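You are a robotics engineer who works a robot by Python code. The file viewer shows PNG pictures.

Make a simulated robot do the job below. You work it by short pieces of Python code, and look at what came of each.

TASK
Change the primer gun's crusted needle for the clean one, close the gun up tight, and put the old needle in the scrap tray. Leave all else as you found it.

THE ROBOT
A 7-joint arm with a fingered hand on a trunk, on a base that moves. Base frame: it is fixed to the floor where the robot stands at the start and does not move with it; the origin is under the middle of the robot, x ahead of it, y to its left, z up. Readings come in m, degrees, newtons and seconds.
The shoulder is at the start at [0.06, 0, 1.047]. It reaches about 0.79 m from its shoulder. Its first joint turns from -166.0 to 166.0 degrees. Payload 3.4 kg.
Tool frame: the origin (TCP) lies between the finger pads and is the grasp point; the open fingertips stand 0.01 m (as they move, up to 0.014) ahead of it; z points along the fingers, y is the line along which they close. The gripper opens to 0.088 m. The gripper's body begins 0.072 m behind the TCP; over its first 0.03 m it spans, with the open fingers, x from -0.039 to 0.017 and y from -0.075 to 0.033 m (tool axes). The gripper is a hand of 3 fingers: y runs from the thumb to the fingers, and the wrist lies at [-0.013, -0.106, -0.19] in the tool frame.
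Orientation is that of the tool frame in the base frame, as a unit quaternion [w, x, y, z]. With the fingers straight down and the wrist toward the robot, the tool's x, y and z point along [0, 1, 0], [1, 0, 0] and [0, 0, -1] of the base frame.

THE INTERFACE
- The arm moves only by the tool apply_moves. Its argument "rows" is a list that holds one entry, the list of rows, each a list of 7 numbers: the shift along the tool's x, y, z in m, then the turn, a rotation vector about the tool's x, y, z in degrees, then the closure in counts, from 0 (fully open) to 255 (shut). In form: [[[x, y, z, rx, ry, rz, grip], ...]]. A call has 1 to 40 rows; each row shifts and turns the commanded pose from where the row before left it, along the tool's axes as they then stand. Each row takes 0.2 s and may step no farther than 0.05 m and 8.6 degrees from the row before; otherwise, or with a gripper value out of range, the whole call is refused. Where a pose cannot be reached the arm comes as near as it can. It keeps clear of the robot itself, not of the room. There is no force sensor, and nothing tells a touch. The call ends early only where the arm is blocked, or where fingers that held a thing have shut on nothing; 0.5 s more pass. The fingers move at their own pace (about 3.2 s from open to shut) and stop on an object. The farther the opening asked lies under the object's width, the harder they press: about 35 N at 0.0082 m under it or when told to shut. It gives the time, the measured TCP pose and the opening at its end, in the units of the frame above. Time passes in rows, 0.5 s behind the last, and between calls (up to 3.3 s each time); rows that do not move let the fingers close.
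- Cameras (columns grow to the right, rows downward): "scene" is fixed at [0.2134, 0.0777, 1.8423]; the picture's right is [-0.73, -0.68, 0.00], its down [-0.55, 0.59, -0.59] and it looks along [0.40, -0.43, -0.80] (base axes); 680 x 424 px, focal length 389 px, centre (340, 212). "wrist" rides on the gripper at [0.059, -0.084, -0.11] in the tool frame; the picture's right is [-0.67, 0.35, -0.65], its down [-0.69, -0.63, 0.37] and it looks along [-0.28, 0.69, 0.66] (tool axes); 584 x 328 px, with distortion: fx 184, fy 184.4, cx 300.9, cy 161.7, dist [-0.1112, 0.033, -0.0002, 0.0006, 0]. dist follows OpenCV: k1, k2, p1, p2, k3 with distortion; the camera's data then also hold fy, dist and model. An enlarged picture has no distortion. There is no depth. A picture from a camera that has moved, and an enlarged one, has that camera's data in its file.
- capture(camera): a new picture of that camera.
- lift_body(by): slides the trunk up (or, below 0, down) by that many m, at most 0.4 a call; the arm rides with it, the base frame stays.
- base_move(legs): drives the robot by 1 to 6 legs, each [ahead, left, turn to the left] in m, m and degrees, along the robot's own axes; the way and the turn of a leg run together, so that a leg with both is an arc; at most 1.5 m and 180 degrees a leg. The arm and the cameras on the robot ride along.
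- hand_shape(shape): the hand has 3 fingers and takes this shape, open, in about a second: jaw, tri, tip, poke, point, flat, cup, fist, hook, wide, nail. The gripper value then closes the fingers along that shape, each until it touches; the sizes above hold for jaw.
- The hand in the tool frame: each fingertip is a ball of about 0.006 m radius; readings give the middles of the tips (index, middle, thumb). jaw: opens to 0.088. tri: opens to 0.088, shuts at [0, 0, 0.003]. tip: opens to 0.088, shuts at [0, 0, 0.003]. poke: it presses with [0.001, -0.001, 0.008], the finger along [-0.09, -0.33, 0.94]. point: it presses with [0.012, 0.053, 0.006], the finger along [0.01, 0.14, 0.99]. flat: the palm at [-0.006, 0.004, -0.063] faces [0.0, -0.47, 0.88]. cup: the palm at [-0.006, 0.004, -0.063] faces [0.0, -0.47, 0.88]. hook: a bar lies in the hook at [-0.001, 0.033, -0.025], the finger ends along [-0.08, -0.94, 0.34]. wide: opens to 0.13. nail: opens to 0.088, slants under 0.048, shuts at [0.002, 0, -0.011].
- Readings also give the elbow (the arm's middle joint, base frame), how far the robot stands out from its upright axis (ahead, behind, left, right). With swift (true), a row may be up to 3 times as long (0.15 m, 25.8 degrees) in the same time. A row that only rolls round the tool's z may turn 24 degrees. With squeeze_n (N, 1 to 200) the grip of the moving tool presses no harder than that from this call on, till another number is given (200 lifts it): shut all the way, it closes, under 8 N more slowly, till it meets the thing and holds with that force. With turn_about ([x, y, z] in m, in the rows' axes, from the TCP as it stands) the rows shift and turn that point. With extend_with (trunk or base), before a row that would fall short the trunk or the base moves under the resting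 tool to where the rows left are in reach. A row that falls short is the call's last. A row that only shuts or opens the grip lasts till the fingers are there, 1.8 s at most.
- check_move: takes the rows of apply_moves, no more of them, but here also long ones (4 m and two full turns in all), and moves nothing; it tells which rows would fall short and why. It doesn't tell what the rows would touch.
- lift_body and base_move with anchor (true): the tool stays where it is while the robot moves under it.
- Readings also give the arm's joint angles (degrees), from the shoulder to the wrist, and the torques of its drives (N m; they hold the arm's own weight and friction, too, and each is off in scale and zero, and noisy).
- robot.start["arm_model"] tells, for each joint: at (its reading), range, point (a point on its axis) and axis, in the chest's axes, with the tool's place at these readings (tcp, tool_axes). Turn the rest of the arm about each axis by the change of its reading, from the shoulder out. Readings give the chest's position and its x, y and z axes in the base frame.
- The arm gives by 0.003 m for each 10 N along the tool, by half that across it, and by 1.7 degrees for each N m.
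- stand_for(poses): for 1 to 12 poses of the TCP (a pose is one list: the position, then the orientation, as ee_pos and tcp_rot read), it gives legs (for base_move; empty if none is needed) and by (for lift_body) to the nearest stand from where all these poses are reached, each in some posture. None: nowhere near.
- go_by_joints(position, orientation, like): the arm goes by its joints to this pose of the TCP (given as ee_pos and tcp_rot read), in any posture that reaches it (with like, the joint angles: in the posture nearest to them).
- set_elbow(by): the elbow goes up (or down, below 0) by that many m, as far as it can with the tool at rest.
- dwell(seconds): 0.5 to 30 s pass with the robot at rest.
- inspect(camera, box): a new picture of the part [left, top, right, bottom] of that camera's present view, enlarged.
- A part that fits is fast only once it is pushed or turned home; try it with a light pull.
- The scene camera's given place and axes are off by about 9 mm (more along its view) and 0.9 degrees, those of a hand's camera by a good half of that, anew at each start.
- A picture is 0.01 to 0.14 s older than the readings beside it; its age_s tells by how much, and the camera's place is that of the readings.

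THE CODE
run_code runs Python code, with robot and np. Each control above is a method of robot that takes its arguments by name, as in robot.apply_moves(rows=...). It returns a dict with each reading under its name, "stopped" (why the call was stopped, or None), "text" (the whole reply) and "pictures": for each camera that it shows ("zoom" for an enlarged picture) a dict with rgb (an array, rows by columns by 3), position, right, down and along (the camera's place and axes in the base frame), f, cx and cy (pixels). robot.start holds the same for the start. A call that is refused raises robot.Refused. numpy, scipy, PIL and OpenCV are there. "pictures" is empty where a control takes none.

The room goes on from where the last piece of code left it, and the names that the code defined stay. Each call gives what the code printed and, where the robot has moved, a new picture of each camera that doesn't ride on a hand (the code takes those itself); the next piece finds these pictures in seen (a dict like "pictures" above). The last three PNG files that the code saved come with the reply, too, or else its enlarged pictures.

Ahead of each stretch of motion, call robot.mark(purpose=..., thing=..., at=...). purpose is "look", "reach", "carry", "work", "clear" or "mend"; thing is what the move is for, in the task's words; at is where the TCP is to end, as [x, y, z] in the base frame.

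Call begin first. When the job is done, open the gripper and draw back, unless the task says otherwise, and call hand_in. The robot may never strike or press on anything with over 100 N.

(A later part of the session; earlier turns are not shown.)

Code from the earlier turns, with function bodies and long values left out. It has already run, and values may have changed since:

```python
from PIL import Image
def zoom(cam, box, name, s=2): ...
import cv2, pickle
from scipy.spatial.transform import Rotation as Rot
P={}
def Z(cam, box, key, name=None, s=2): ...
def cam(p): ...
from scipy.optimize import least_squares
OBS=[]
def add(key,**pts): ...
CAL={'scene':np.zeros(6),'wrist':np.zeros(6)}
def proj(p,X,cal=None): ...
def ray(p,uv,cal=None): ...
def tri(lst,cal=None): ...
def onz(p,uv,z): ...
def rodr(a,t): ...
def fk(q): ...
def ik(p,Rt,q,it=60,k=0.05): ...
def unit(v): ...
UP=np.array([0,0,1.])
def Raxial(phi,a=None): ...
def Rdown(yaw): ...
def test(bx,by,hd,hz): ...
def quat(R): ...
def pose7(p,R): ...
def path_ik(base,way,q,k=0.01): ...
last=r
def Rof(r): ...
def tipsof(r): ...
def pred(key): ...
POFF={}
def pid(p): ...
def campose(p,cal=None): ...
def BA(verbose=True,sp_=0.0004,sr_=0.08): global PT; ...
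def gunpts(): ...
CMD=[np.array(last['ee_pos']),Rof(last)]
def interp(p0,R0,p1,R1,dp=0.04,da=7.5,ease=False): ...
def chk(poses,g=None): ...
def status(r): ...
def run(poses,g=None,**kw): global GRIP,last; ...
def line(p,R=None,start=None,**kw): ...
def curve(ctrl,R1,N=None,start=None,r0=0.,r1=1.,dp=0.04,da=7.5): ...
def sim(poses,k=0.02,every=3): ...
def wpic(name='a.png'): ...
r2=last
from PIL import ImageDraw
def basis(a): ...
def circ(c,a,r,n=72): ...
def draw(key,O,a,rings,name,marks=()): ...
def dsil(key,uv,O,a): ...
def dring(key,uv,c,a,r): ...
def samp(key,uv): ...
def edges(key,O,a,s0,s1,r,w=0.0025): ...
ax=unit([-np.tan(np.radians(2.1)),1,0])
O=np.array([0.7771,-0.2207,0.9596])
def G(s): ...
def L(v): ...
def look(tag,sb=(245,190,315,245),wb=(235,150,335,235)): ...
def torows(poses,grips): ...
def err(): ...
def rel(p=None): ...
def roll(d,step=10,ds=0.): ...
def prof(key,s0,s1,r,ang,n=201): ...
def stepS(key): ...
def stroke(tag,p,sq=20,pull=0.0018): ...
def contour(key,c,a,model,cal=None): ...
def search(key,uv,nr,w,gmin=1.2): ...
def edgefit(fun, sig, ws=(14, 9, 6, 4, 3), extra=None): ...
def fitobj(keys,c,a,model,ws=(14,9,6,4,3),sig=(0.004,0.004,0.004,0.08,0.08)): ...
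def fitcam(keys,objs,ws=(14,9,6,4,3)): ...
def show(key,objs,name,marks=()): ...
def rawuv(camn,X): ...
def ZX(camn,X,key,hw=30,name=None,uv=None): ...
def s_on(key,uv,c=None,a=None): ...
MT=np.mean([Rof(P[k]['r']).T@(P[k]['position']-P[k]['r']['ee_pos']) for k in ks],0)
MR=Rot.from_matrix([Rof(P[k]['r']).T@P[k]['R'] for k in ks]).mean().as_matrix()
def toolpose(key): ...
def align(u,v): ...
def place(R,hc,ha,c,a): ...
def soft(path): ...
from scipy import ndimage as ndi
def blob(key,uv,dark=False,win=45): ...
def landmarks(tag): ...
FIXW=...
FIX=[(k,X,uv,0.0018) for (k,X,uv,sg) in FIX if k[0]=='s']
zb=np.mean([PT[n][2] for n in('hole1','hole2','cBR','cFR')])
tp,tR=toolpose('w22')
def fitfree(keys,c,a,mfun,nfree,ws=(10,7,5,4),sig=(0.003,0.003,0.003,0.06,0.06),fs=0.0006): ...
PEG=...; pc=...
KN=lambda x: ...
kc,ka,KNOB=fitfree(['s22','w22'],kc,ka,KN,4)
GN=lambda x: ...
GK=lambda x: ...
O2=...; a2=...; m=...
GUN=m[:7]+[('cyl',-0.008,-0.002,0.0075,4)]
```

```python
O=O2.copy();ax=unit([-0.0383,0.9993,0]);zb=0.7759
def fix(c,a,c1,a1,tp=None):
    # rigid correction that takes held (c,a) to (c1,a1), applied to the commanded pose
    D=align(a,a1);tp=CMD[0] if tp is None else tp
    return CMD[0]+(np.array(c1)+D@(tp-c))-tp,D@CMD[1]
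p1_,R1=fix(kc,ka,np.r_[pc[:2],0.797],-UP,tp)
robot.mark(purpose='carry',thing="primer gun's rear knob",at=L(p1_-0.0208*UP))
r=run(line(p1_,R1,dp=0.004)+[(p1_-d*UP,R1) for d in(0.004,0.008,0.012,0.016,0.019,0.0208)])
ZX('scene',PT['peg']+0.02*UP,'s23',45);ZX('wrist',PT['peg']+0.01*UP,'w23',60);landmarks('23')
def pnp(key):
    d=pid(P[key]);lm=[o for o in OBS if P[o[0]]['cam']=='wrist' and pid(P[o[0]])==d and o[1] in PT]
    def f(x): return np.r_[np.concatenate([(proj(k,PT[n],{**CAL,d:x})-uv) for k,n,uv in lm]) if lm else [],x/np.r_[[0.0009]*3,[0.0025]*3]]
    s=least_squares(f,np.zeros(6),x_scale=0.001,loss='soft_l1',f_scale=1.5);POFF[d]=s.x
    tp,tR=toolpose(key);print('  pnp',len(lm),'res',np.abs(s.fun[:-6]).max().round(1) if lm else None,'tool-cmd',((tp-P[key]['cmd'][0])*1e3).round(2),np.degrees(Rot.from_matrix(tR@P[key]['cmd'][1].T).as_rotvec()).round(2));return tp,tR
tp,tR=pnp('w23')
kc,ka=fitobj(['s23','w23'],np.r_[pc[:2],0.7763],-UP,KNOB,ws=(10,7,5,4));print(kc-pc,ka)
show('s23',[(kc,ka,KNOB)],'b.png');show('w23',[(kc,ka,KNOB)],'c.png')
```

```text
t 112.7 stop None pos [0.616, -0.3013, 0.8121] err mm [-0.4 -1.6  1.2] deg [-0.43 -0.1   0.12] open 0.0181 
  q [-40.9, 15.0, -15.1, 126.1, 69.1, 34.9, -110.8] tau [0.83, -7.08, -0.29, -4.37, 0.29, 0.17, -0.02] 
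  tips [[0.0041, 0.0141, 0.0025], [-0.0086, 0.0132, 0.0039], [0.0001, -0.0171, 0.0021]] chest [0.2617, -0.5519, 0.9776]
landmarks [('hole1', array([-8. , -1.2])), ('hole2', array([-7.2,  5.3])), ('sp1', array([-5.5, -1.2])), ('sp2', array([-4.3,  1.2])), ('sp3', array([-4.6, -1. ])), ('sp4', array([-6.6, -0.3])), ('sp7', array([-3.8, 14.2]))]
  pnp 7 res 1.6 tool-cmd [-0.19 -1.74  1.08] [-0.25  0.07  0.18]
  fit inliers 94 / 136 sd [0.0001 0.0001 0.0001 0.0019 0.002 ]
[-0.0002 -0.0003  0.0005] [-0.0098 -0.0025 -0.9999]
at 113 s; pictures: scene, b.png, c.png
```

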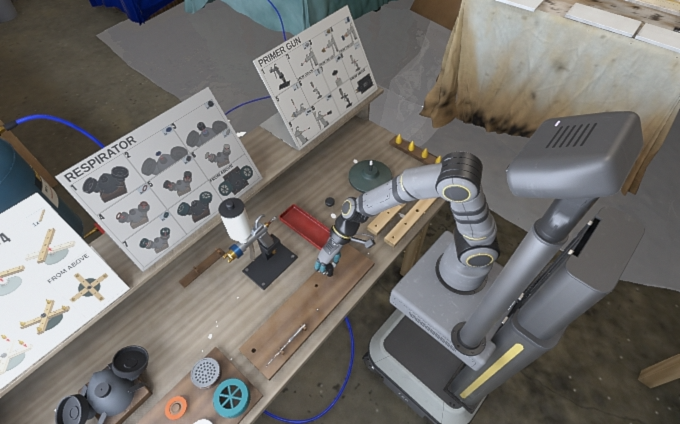

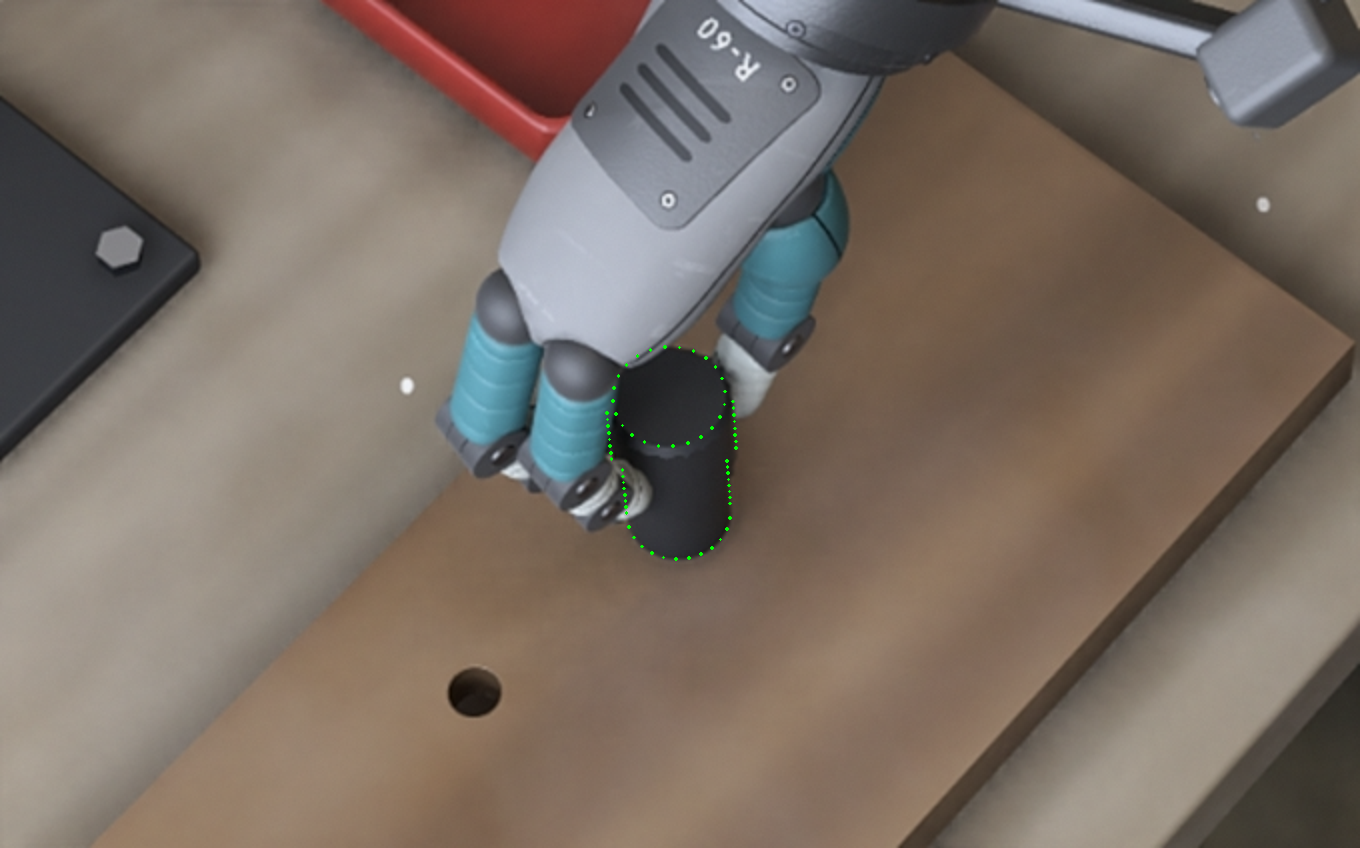

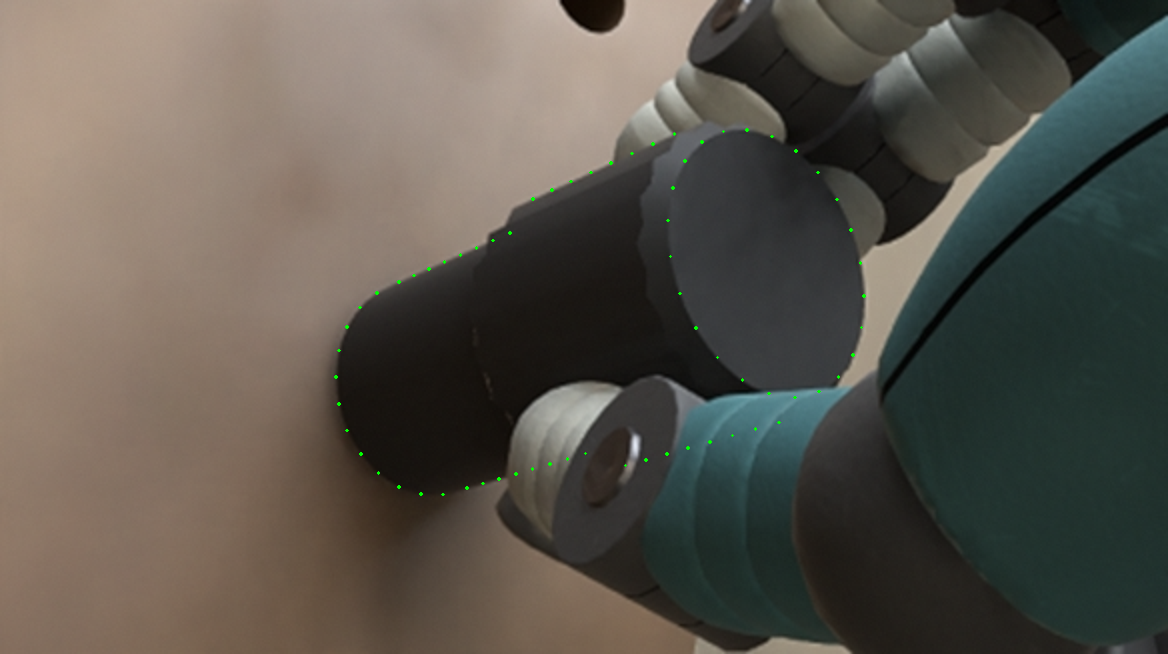

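```python
KNOBCMD=(CMD[0].copy(),CMD[1].copy());KNOBTP=(tp,tR)
robot.mark(purpose='clear',thing="primer gun's rear knob",at=L(CMD[0]+0.03*UP))
p,R=CMD
up=[(p,R),(p+0.012*UP,R),(p+0.03*UP,R)]
hs=np.array([-0.0017,0.0012,0.0])
Rs=Raxial(-130);ps=G(-0.060)-Rs@hs-np.array([-0.0003,0,0.001])
path=soft(curve([p+0.12*UP+[0,-0.01,0],[0.74,-0.35,0.965],ps-0.04*ax,ps],Rs,start=up[-1],r0=0.0,r1=0.85,dp=0.035));chk(up+path);print(len(path))
r=run(up,135)
robot.mark(purpose='reach',thing="needle spring",at=L(G(-0.04)))
r=run(path,list(np.linspace(135,190,len(path)).round()))
ZX('scene',G(-0.03),'s24',40,'a.png');ZX('wrist',G(-0.02),'w24',60)
fitcam(['w24'],[(O,ax,GUN)]);tp,tR=toolpose('w24');print(rel(tp),rel(tp+tR@hs),tp-CMD[0])
show('w24',[(O,ax,GUN)],'b.png',marks=tp+np.array(last['fingertips'])@tR.T);show('s24',[(O,ax,GUN)],'a.png',marks=tp+np.array(last['fingertips'])@tR.T)
```

```text
every row is in reach
fingertips at the last pose, as now bent (base frame): [[0.785, -0.276, 0.972], [0.793, -0.276, 0.962], [0.764, -0.278, 0.949]]
15
t 114.8 stop None pos [0.6171, -0.3005, 0.8404] err mm [ 0.7 -0.8 -0.5] deg [-0.44 -0.1   0.23] open 0.0408 
  q [-42.2, 10.5, -16.3, 125.1, 61.1, 36.6, -101.9] tau [0.34, -7.3, -0.5, -4.67, 0.19, 0.26, 0.05] 
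  tips [[0.005, 0.0263, 0.003], [-0.01, 0.0269, 0.0027], [-0.0009, -0.0268, 0.0023]] chest [0.2617, -0.552, 0.9775]
t 118.3 stop None pos [0.777, -0.2807, 0.9594] err mm [-0.  -0.8 -0.4] deg [-0.07  0.01  0.34] open 0.0237 
  q [-13.7, 46.4, -2.8, 103.1, 135.5, 93.3, -99.5] tau [0.32, -11.06, 0.16, -3.77, 0.31, 0.58, -0.02] 
  tips [[0.0052, 0.0169, 0.0035], [-0.0091, 0.0174, 0.0031], [0.0003, -0.0179, 0.0025]] chest [0.2621, -0.552, 0.9781]
  fit inliers 62 / 124 sd [0.0003 0.0003 0.0005 0.002  0.0017 0.0021]
  poff [-0.0006  0.0006 -0.0001 -0.0006 -0.0011  0.0005]
[ -2.2  -59.81  -0.26] [ -0.19 -59.8   -0.79] [-0.0005  0.0002  0.0002]
at 118 s; pictures: scene, b.png, a.png
```

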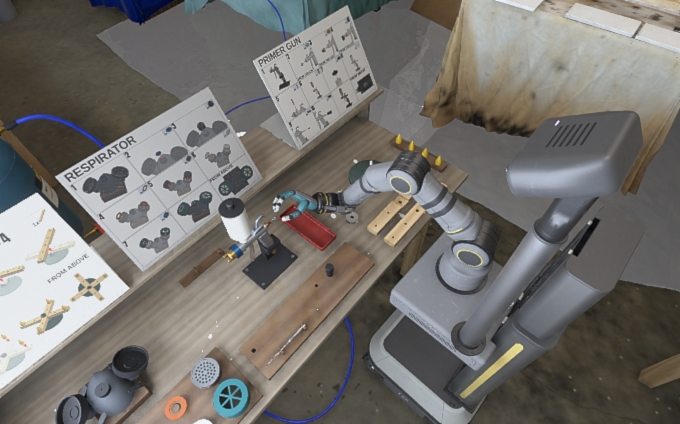

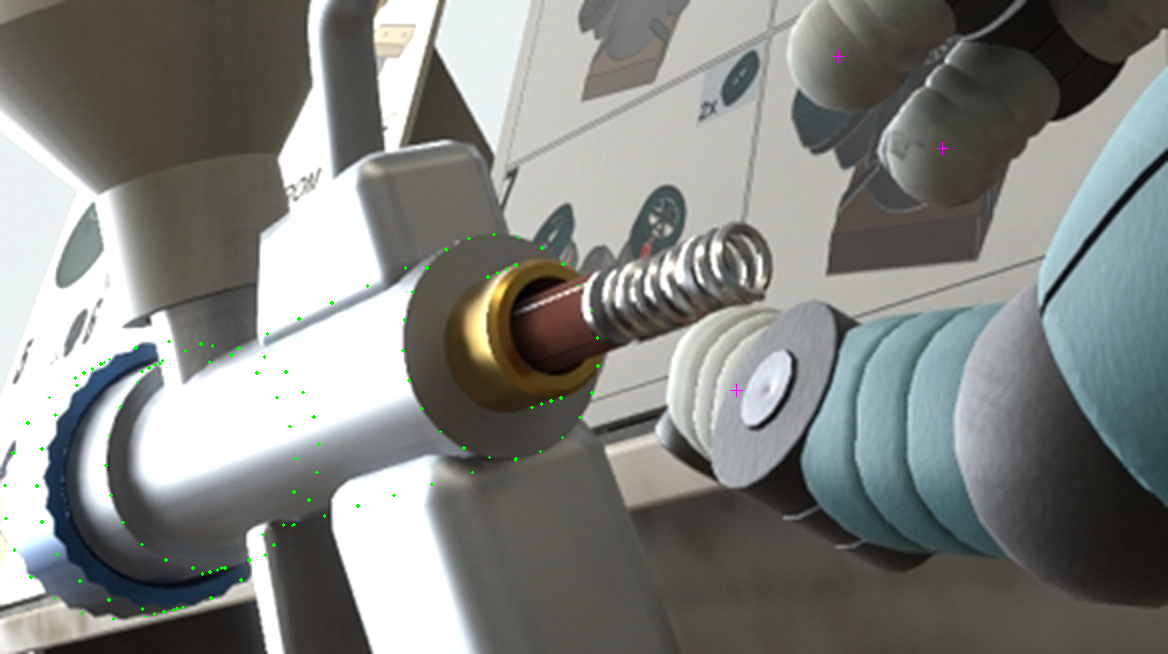

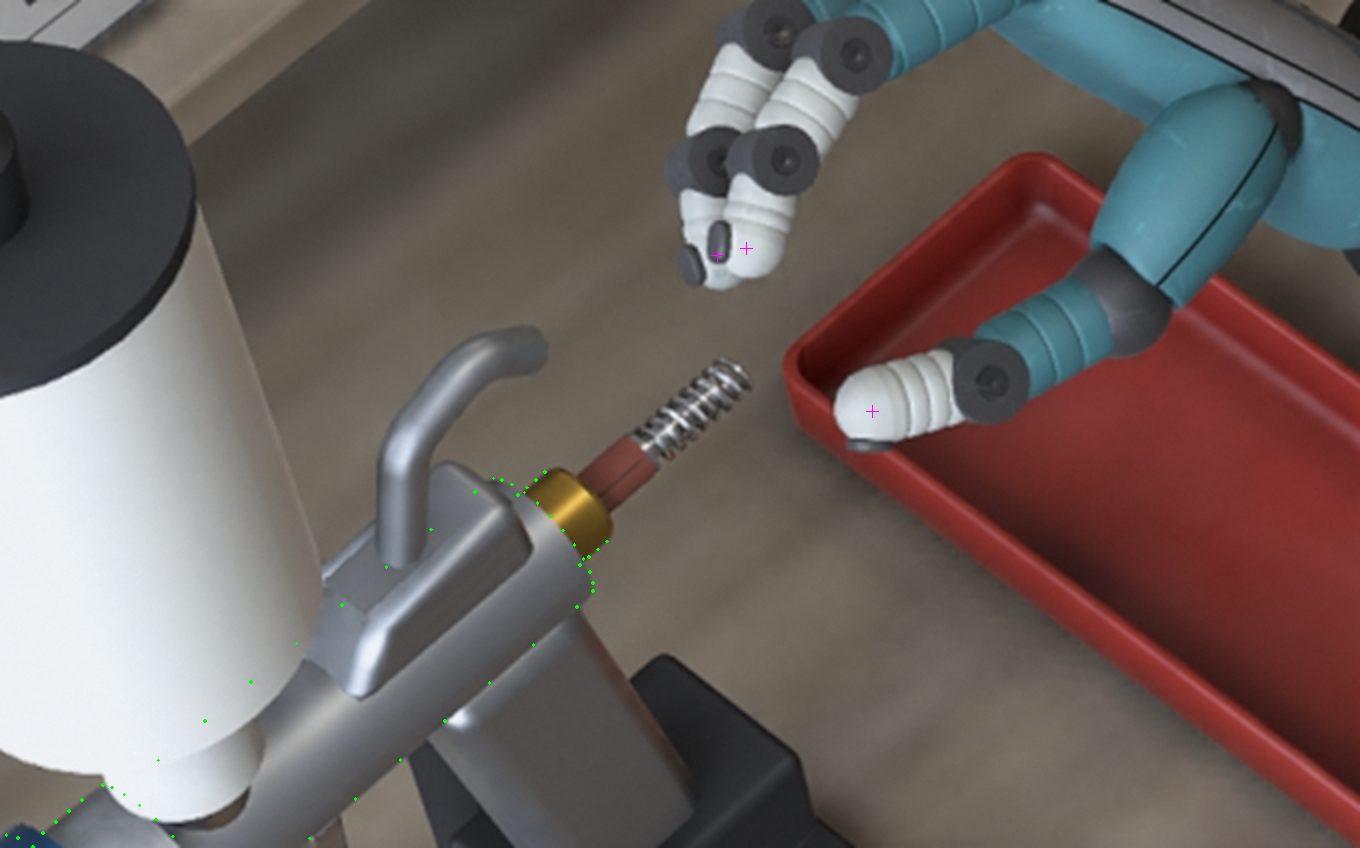

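```python
print(proj('s24',tp+np.array(last['fingertips'])@tR.T))
print('spring end',rel(tri([('s24',(736,372)),('w24',(744,260))])[0]))
robot.mark(purpose='reach',thing="needle spring",at=L(G(-0.04)))
path=line(CMD[0]+0.020*ax+0.0002*UP,dp=0.007);path+=[path[-1]]*2
r=run(path,[190]*(len(path)-1)+[255],squeeze_n=4)
def gunlook(tag,s=-0.03):
    global tp,tR
    ZX('scene',G(s),'s'+tag,30);ZX('wrist',G(s+0.01),'w'+tag,60)
    fitcam(['w'+tag],[(O,ax,GUN)]);tp,tR=toolpose('w'+tag);print(rel(tp),'tool-cmd',(tp-CMD[0])*1e3)
    show('s'+tag,[],'a.png');show('w'+tag,[(O,ax,GUN)],'b.png')
gunlook('25')
```

```text
[[746.8593 248.0683]
 [717.0789 255.3914]
 [872.3073 411.0655]]
spring end [  0.01 -43.75  -0.61]
t 120.8 stop None pos [0.7757, -0.2589, 0.9603] err mm [-0.6  1.1  0.3] deg [-0.14  0.05  0.38] open 0.0002 
  q [-15.2, 46.6, -1.4, 102.4, 137.1, 91.3, -100.7] tau [0.33, -11.15, 0.18, -3.63, 0.2, 0.7, 0.0] 
  tips [[0.0038, 0.0062, 0.0029], [-0.0096, 0.0032, 0.0042], [0.0006, -0.0079, 0.0027]] chest [0.2621, -0.552, 0.9781]
  fit inliers 36 / 124 sd [0.0004 0.0004 0.0006 0.0021 0.0021 0.0022]
  poff [ 0.0009 -0.0006 -0.0006  0.0001  0.0011 -0.0007]
[ -0.54 -41.44   0.58] tool-cmd [ 1.2267 -1.3839  0.8488]
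at 121 s; pictures: scene, a.png, b.png
```

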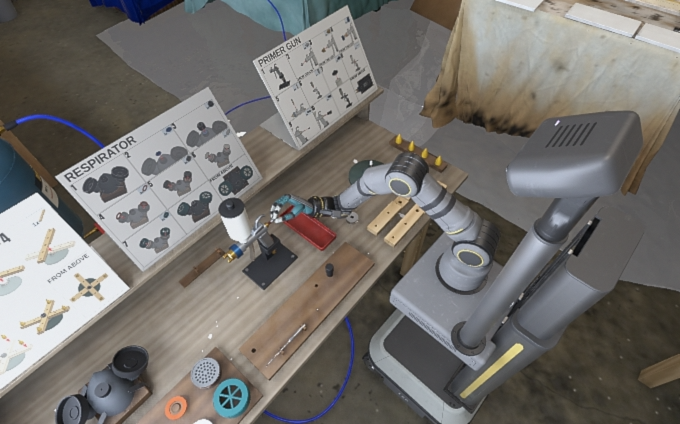

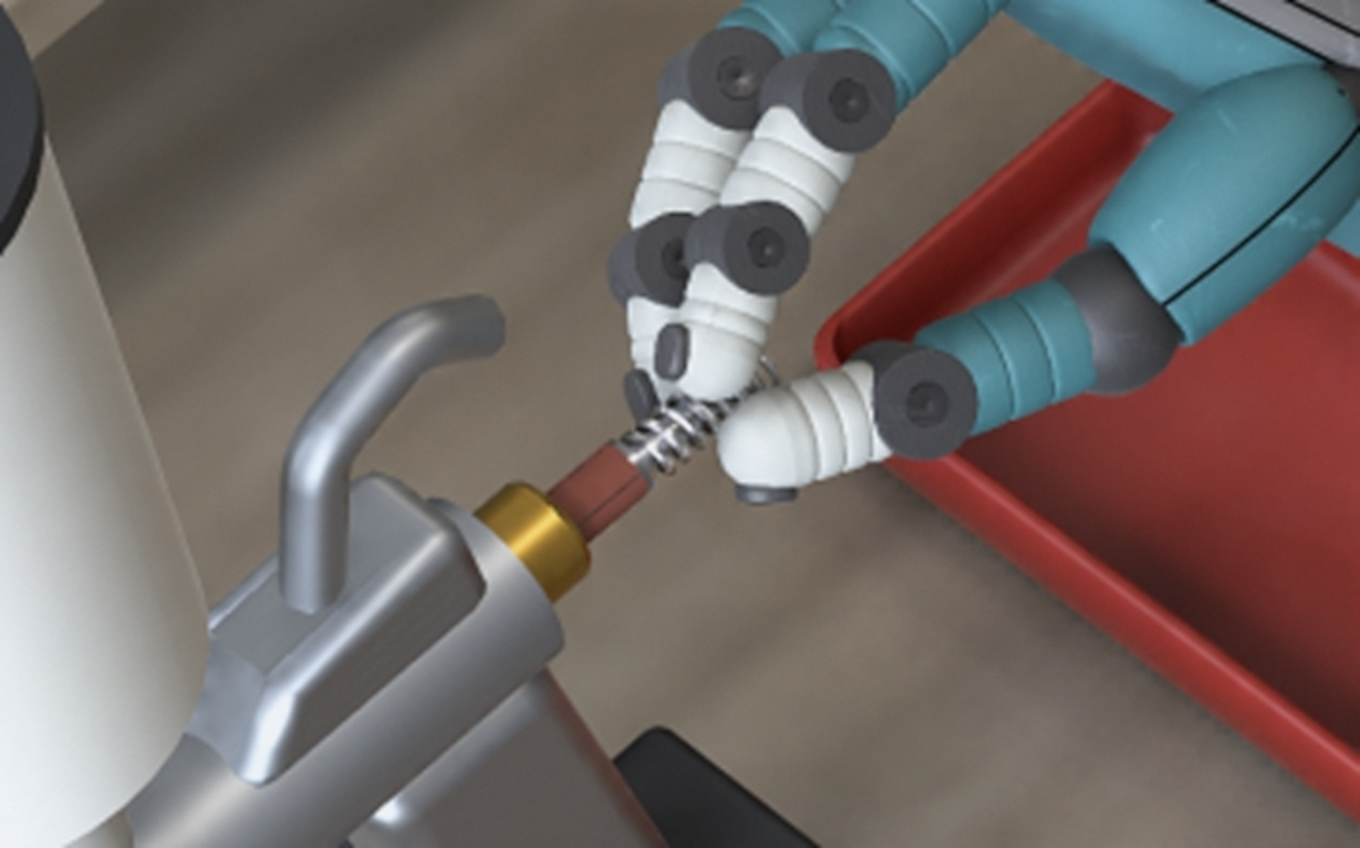

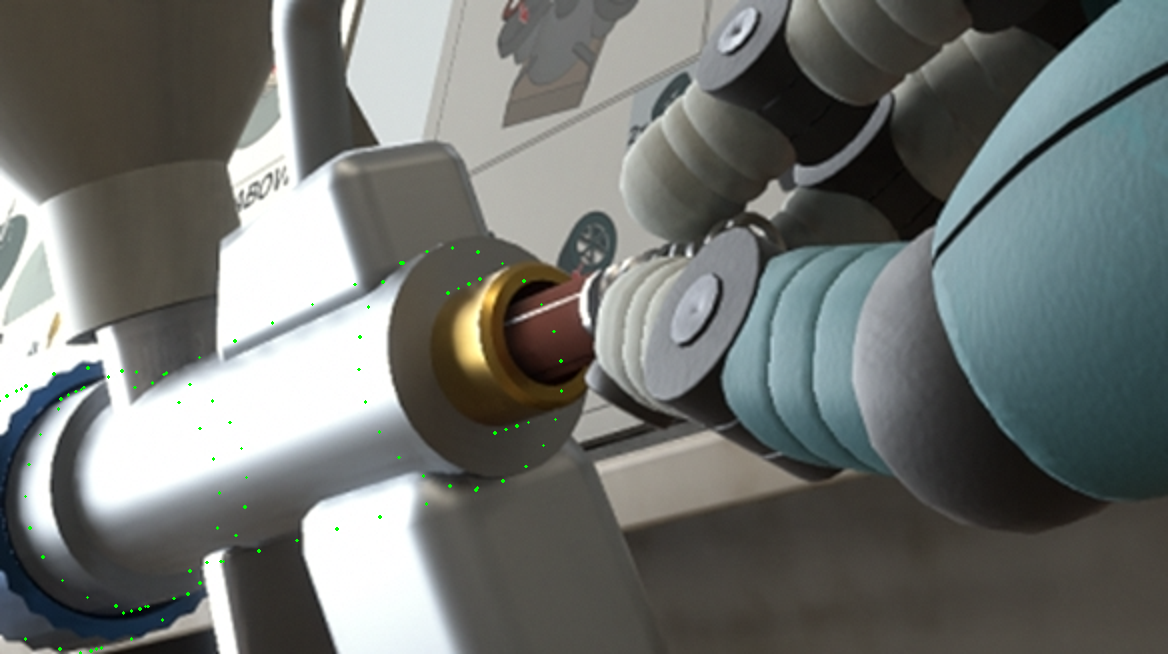

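```python
def initpose(key,off=np.zeros(3),rot=np.zeros(3)):
    p=P[key];campose(p);c=CAL['wrist'];tp=p['cmd'][0]+off;tR=Rot.from_rotvec(rot).as_matrix()@p['cmd'][1]
    o=tp+tR@(MT+MR@c[:3]);R=tR@MR@Rot.from_rotvec(c[3:]).as_matrix()
    POFF[pid(p)]=np.r_[p['R'].T@(o-p['position']),Rot.from_matrix(p['R'].T@R).as_rotvec()]-c
def offs(key):
    tp,tR=toolpose(key);return tp-P[key]['cmd'][0],Rot.from_matrix(tR@P[key]['cmd'][1].T).as_rotvec()
OFF=offs('w24')
def gunlook(tag,s=-0.03,hw=60):
    global tp,tR
    ZX('scene',G(s),'s'+tag,30);ZX('wrist',G(s+0.01),'w'+tag,hw);initpose('w'+tag,*OFF)
    fitcam(['w'+tag],[(O,ax,GUN)],ws=(10,7,5,4));tp,tR=toolpose('w'+tag);print(rel(tp),'tool-cmd',(tp-CMD[0])*1e3)
    show('s'+tag,[],'a.png');show('w'+tag,[(O,ax,GUN)],'b.png')
SPRCMD=(CMD[0].copy(),CMD[1].copy())
robot.mark(purpose='carry',thing="needle spring",at=L(np.r_[PT['pin'][:2],0.793]))
p=CMD[0].copy()
r=run([(p-ax*d,CMD[1]) for d in (0.002,0.005,0.009,0.013,0.017,0.021,0.024)])
gunlook('26',-0.04)
```

```text
t 122.6 stop None pos [0.7773, -0.2844, 0.9612] err mm [ 0.1 -0.5  1.2] deg [-0.21  0.04  0.23] open 0.0 
  q [-13.0, 46.0, -2.7, 103.5, 135.0, 93.4, -99.4] tau [0.75, -11.54, -0.06, -3.63, 0.22, 0.72, 0.06] 
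  tips [[0.0038, 0.0062, 0.0029], [-0.0096, 0.0032, 0.0042], [0.0015, -0.0074, 0.0022]] chest [0.2621, -0.5521, 0.9781]
  fit inliers 53 / 124 sd [0.0003 0.0003 0.0006 0.002  0.0018 0.0021]
  poff [-0.0004  0.0011  0.0004  0.0026 -0.001  -0.0001]
[ -2.35 -62.62   0.6 ] tool-cmd [-0.6907  1.3647  0.8731]
at 123 s; pictures: scene, a.png, b.png
```

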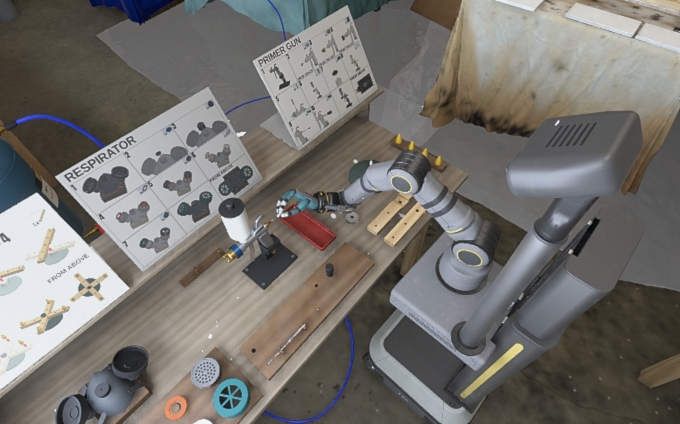

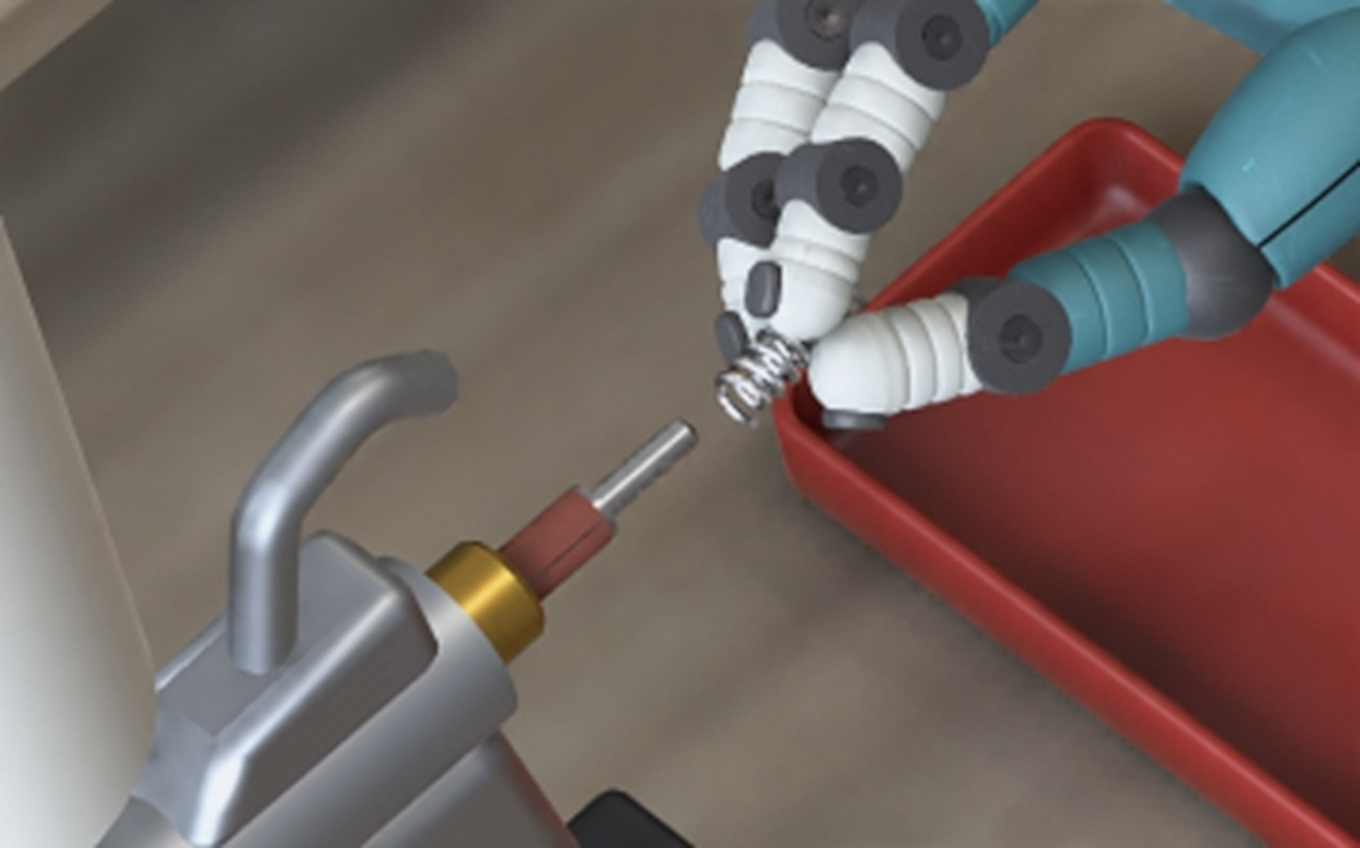

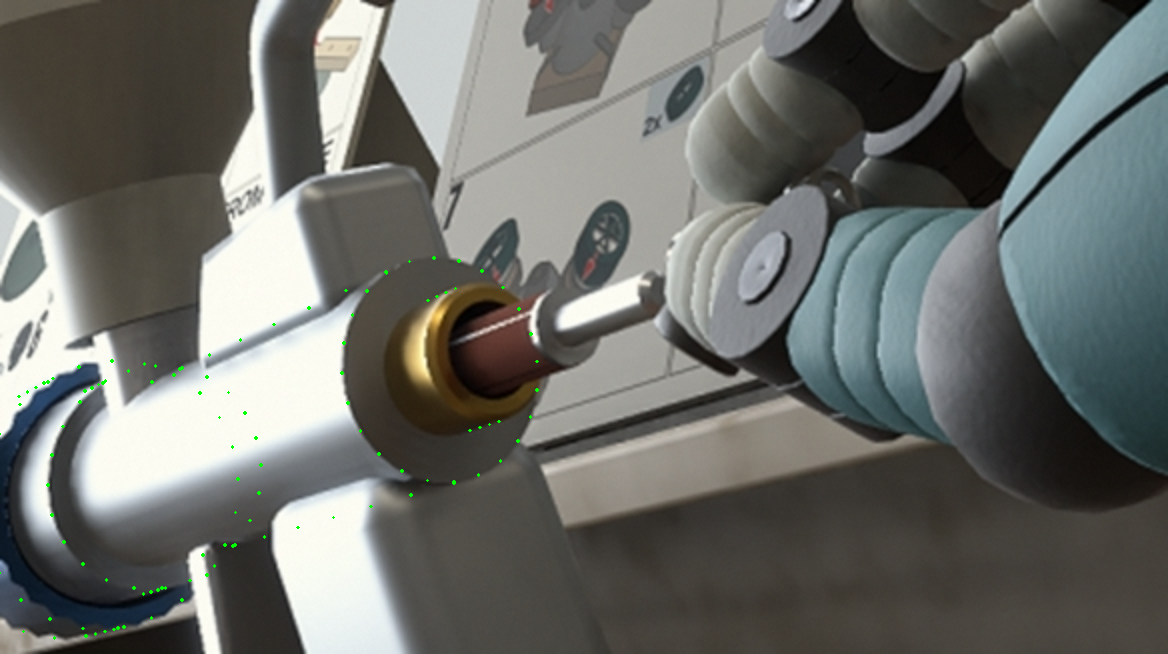

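```python
ZX('wrist',G(-0.052),'w26z',22,'a.png')
ZX('scene',G(-0.045),'s26z',16,'b.png')
def warp(src,dst,name):
    a,b=P[src],P[dst];k=b['f']/a['f'];M=np.array([[2*k,0,2*(b['cx']-k*a['cx'])+k-0.5],[0,2*k,2*(b['cy']-k*a['cy'])+k-0.5]])
    H,W=b['rgb'].shape[:2];Image.fromarray(cv2.warpAffine(a['rgb'],M,(2*W,2*H),flags=cv2.INTER_CUBIC)).save(name)
warp('w25','w26z','c.png')
```

```text
at 123 s; pictures: a.png, b.png, c.png
```

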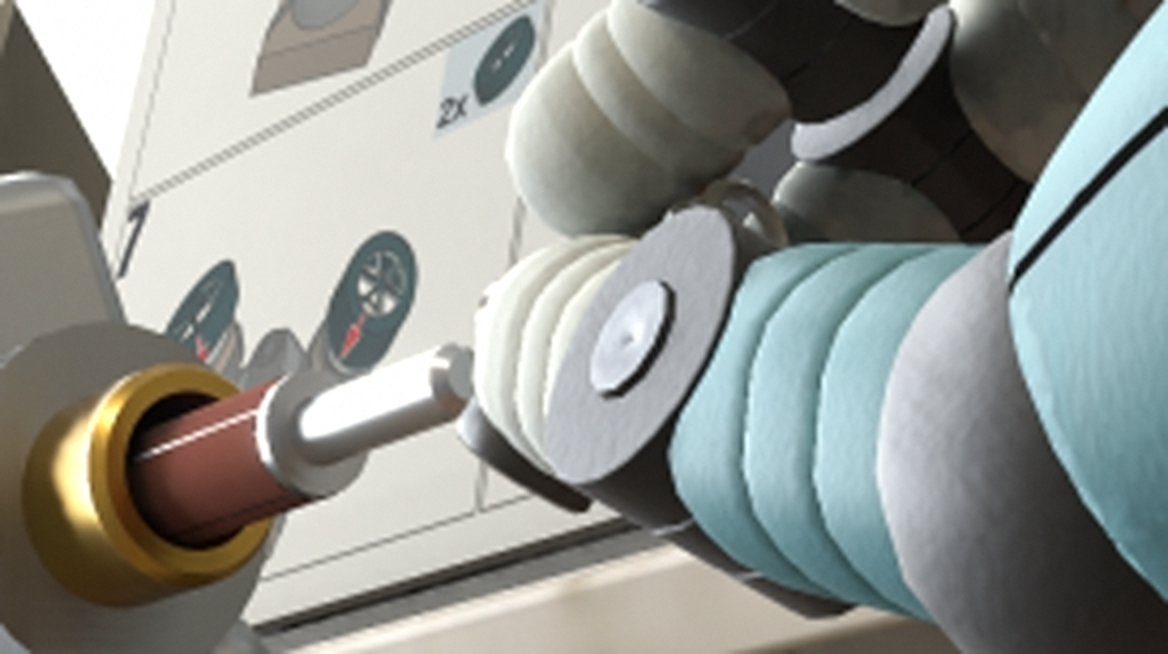

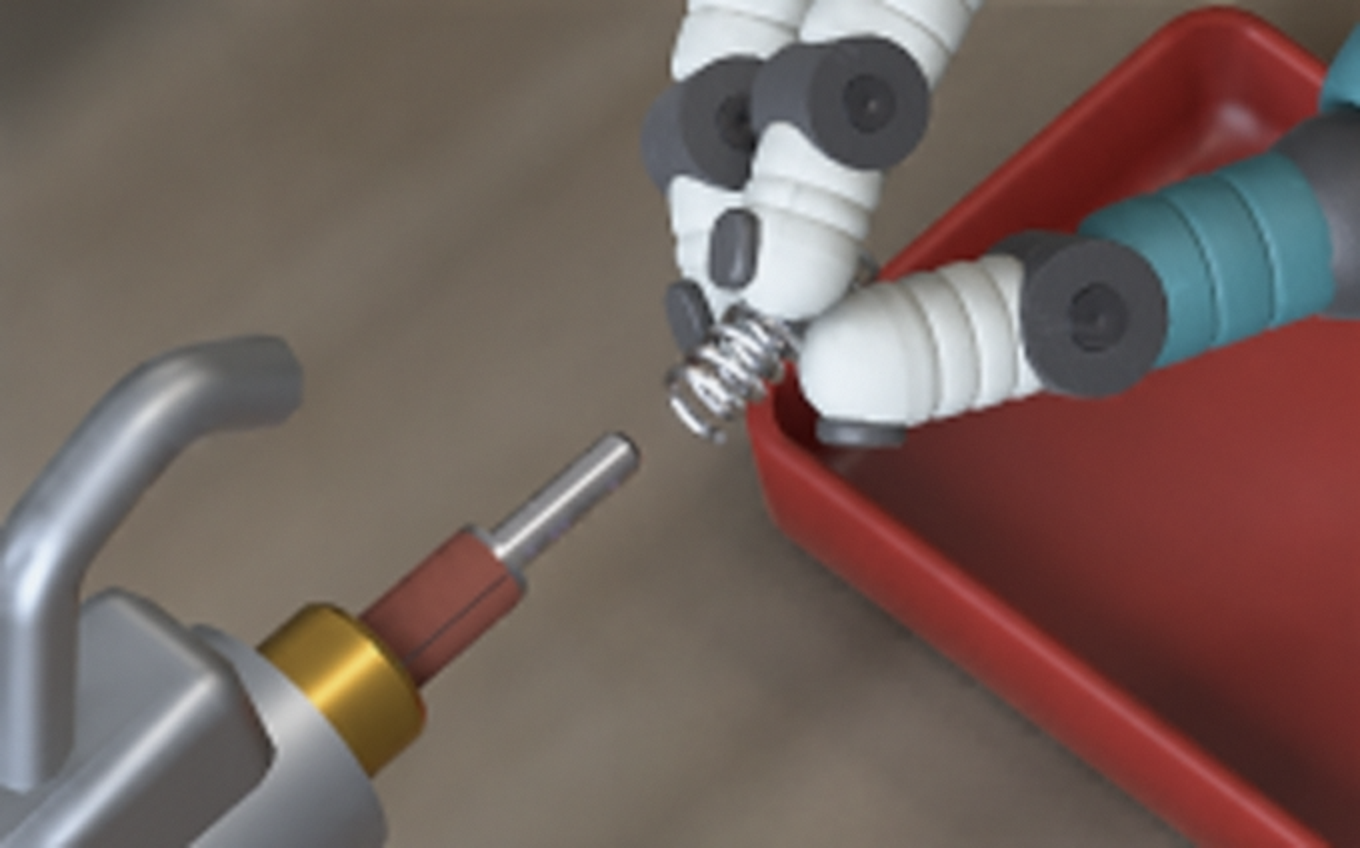

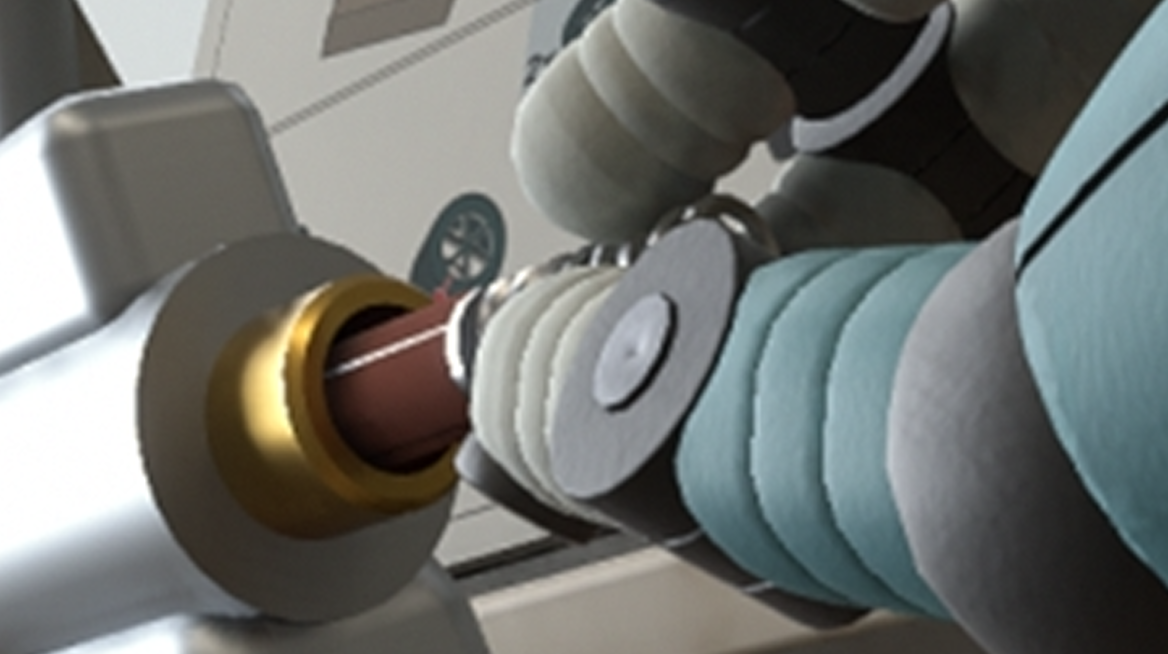

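```python
def rect(key,c,a,s0,s1,hw,name=None,ppm=30,grid=True):
    o,_=campose(P[key]);n=unit(np.cross(c+a*(s0+s1)/2-o,a))
    s=np.arange(s0,s1,np.sign(s1-s0)*0.001/ppm);t=np.arange(hw,-hw,-0.001/ppm)
    uv=proj(key,c+s[None,:,None]*a+t[:,None,None]*n)/P[key]['s']-0.5
    im=Image.fromarray(cv2.remap(P[key]['rgb'],uv[...,0].astype('f4'),uv[...,1].astype('f4'),cv2.INTER_CUBIC));d=ImageDraw.Draw(im)
    if grid:
        for sm in range(int(np.ceil(min(s0,s1)*1000)),int(max(s0,s1)*1000)+1):
            if sm%2: continue
            x=abs(sm-s0*1000)*ppm
            for tm in range(-int(hw*1000)//2*2,int(hw*1000)+1,2):
                y=(hw*1000-tm)*ppm;d.ellipse([x-1.5,y-1.5,x+1.5,y+1.5],fill=(255,255,0) if tm==0 else (0,255,0))
            if sm%4==0: d.text((x-6,2),str(sm),fill=(255,255,0))
    if name: im.save(name)
    print(key,'up =',n.round(3));return im
def stack(ims,name):
    W=max(i.width for i in ims);o=Image.new('RGB',(W,sum(i.height for i in ims)));y=0
    for i in ims:o.paste(i,(0,y));y+=i.height
    o.save(name)
stack([rect('s21z',O,ax,-0.004,-0.048,0.007),rect('s26z',O,ax,-0.028,-0.072,0.007)],'a.png')
stack([rect('w24',O,ax,-0.004,-0.048,0.007),rect('w26z',O,ax,-0.028,-0.072,0.007)],'b.png')
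```

```text
s21z up = [0.845 0.032 0.534]
s26z up = [0.845 0.032 0.534]
w24 up = [-0.088 -0.003  0.996]
w26z up = [-0.08  -0.003  0.997]
at 123 s; pictures: a.png, b.png
```

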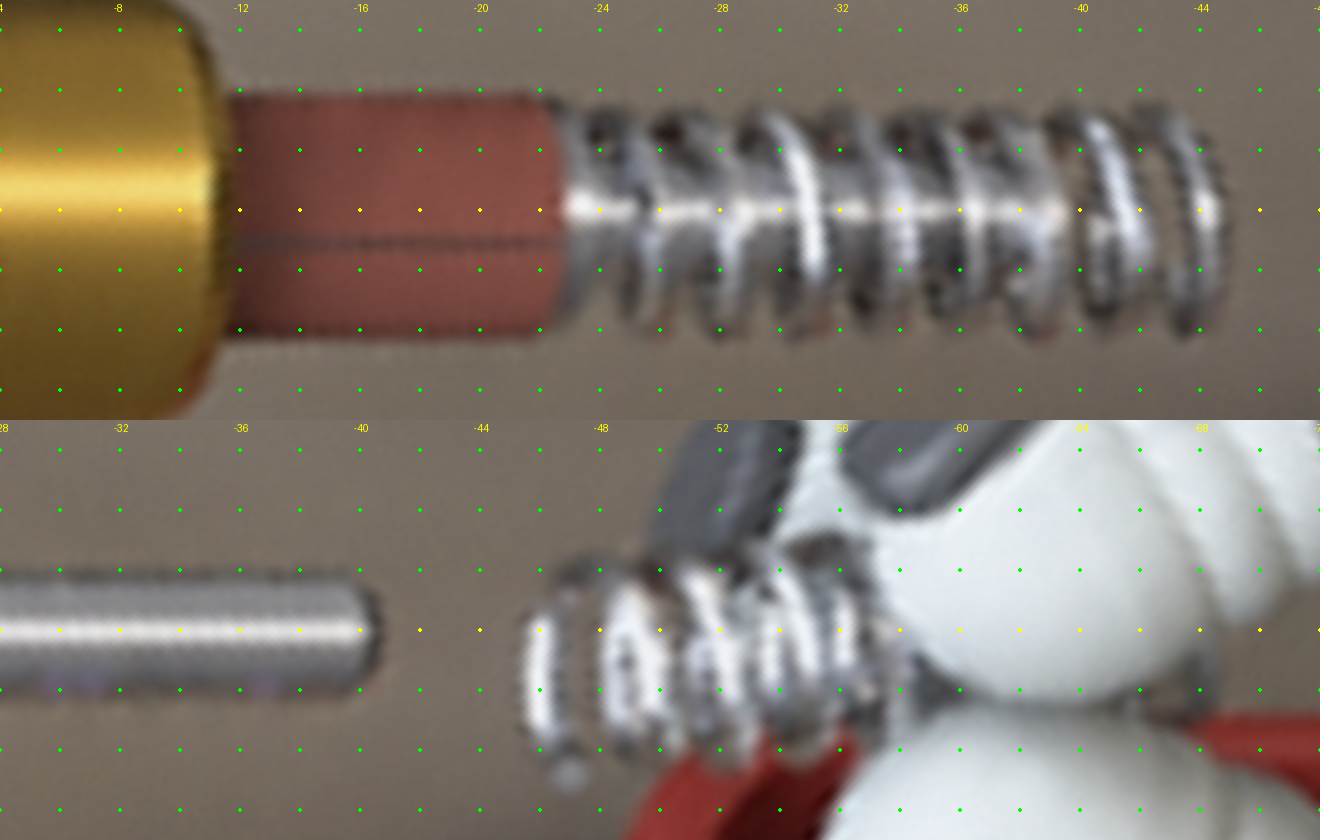

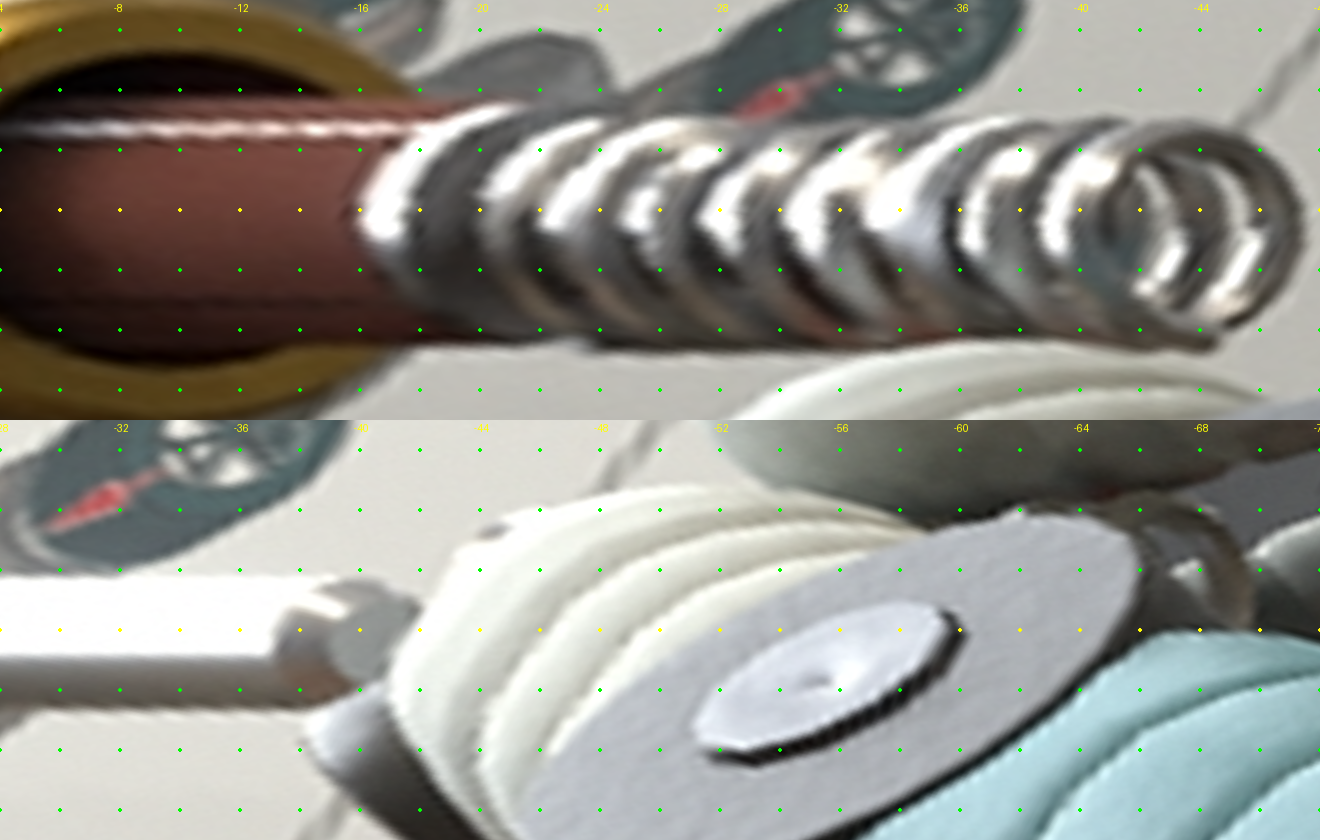

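```python
def W(x,s,z):
    e1,e2=basis(ax);return O+(x*e1+s*ax+z*e2)/1000
tp,tR=toolpose('w26')
sf,sr=W(-1.65,-46.8,-0.1),W(-0.15,-66.8,1.0)
hs_c=tR.T@(sf-tp);hs_a=tR.T@unit(sf-sr);print(hs_c,hs_a)
PINM=[('cyl',0.002,0.0105,0.002,6),('ring',0,0.002,-1)]
pinc,_,PINM=fitfree(['sP','w22n'],np.r_[PT['pin'][:2],zb],UP,lambda x:[('cyl',0.002,0.0105,0.002+x[0],6),('ring',0,0.002+x[0],-1)],1,ws=(4,3),sig=(0.001,0.001,0.0003,1e-4,1e-4));print('pin',pinc,PT['pin'])
pp,pR=place(Rdown(48),hs_c,hs_a,np.r_[pinc[:2],0.7935],-UP);pp=pp-np.array([-0.0002,-0.0012,0.001])
path=soft(curve([CMD[0]+[-0.02,-0.03,0.0],[0.62,-0.30,0.96],pp+0.09*UP,pp],pR,r0=0.08,r1=0.9,dp=0.03));print(len(path));chk(path);sim(path,every=3)
```

```text
[-0.001   0.0002  0.0158] [ 0.0031 -0.0869  0.9962]
  fit inliers 36 / 48 sd [0.0001 0.0002 0.0002 0.0001 0.0001 0.0001]
  free [-0.0711]
pin [ 0.5609 -0.1934  0.7761] [ 0.5606 -0.1931  0.7877]
15
every row is in reach
fingertips at the last pose, as now bent (base frame): [[0.56, -0.185, 0.806], [0.569, -0.196, 0.805], [0.554, -0.198, 0.806]]
0 [ 0.759 -0.294  0.96 ] [ -10.   41.   -1.  110.  131.   92. -103.] 0.0 el [ 0.52 -0.52  1.15] wr [ 0.69 -0.49  0.89] cam [ 0.66 -0.41  0.96]
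3 [ 0.704 -0.292  0.953] [  -9.   22.   -0.  126.  120.   75. -111.] 0.0 el [ 0.45 -0.53  1.21] wr [ 0.64 -0.5   0.96] cam [ 0.61 -0.4   0.99]
6 [ 0.64  -0.266  0.933] [ -17.    4.    3.  138.  119.   50. -115.] 0.0 el [ 0.37 -0.53  1.24] wr [ 0.58 -0.46  1.01] cam [ 0.54 -0.36  1.  ]
9 [ 0.589 -0.228  0.894] [ -27.   -2.   14.  139.  127.   20. -122.] 0.0 el [ 0.34 -0.53  1.24] wr [ 0.52 -0.38  1.03] cam [ 0.49 -0.29  0.99]
12 [ 0.562 -0.196  0.836] [ -96.   12.  -40.  130.  154.    1. -142.] 0.0 el [ 0.34 -0.47  1.23] wr [ 0.49 -0.3   1.02] cam [ 0.46 -0.23  0.94]
14 [ 0.559 -0.193  0.808] [-104.   22.  -49.  130.  136.    8. -119.] 0.0 el [ 0.32 -0.43  1.21] wr [ 0.49 -0.29  0.99] cam [ 0.45 -0.22  0.91]
at 123 s; pictures: scene
```

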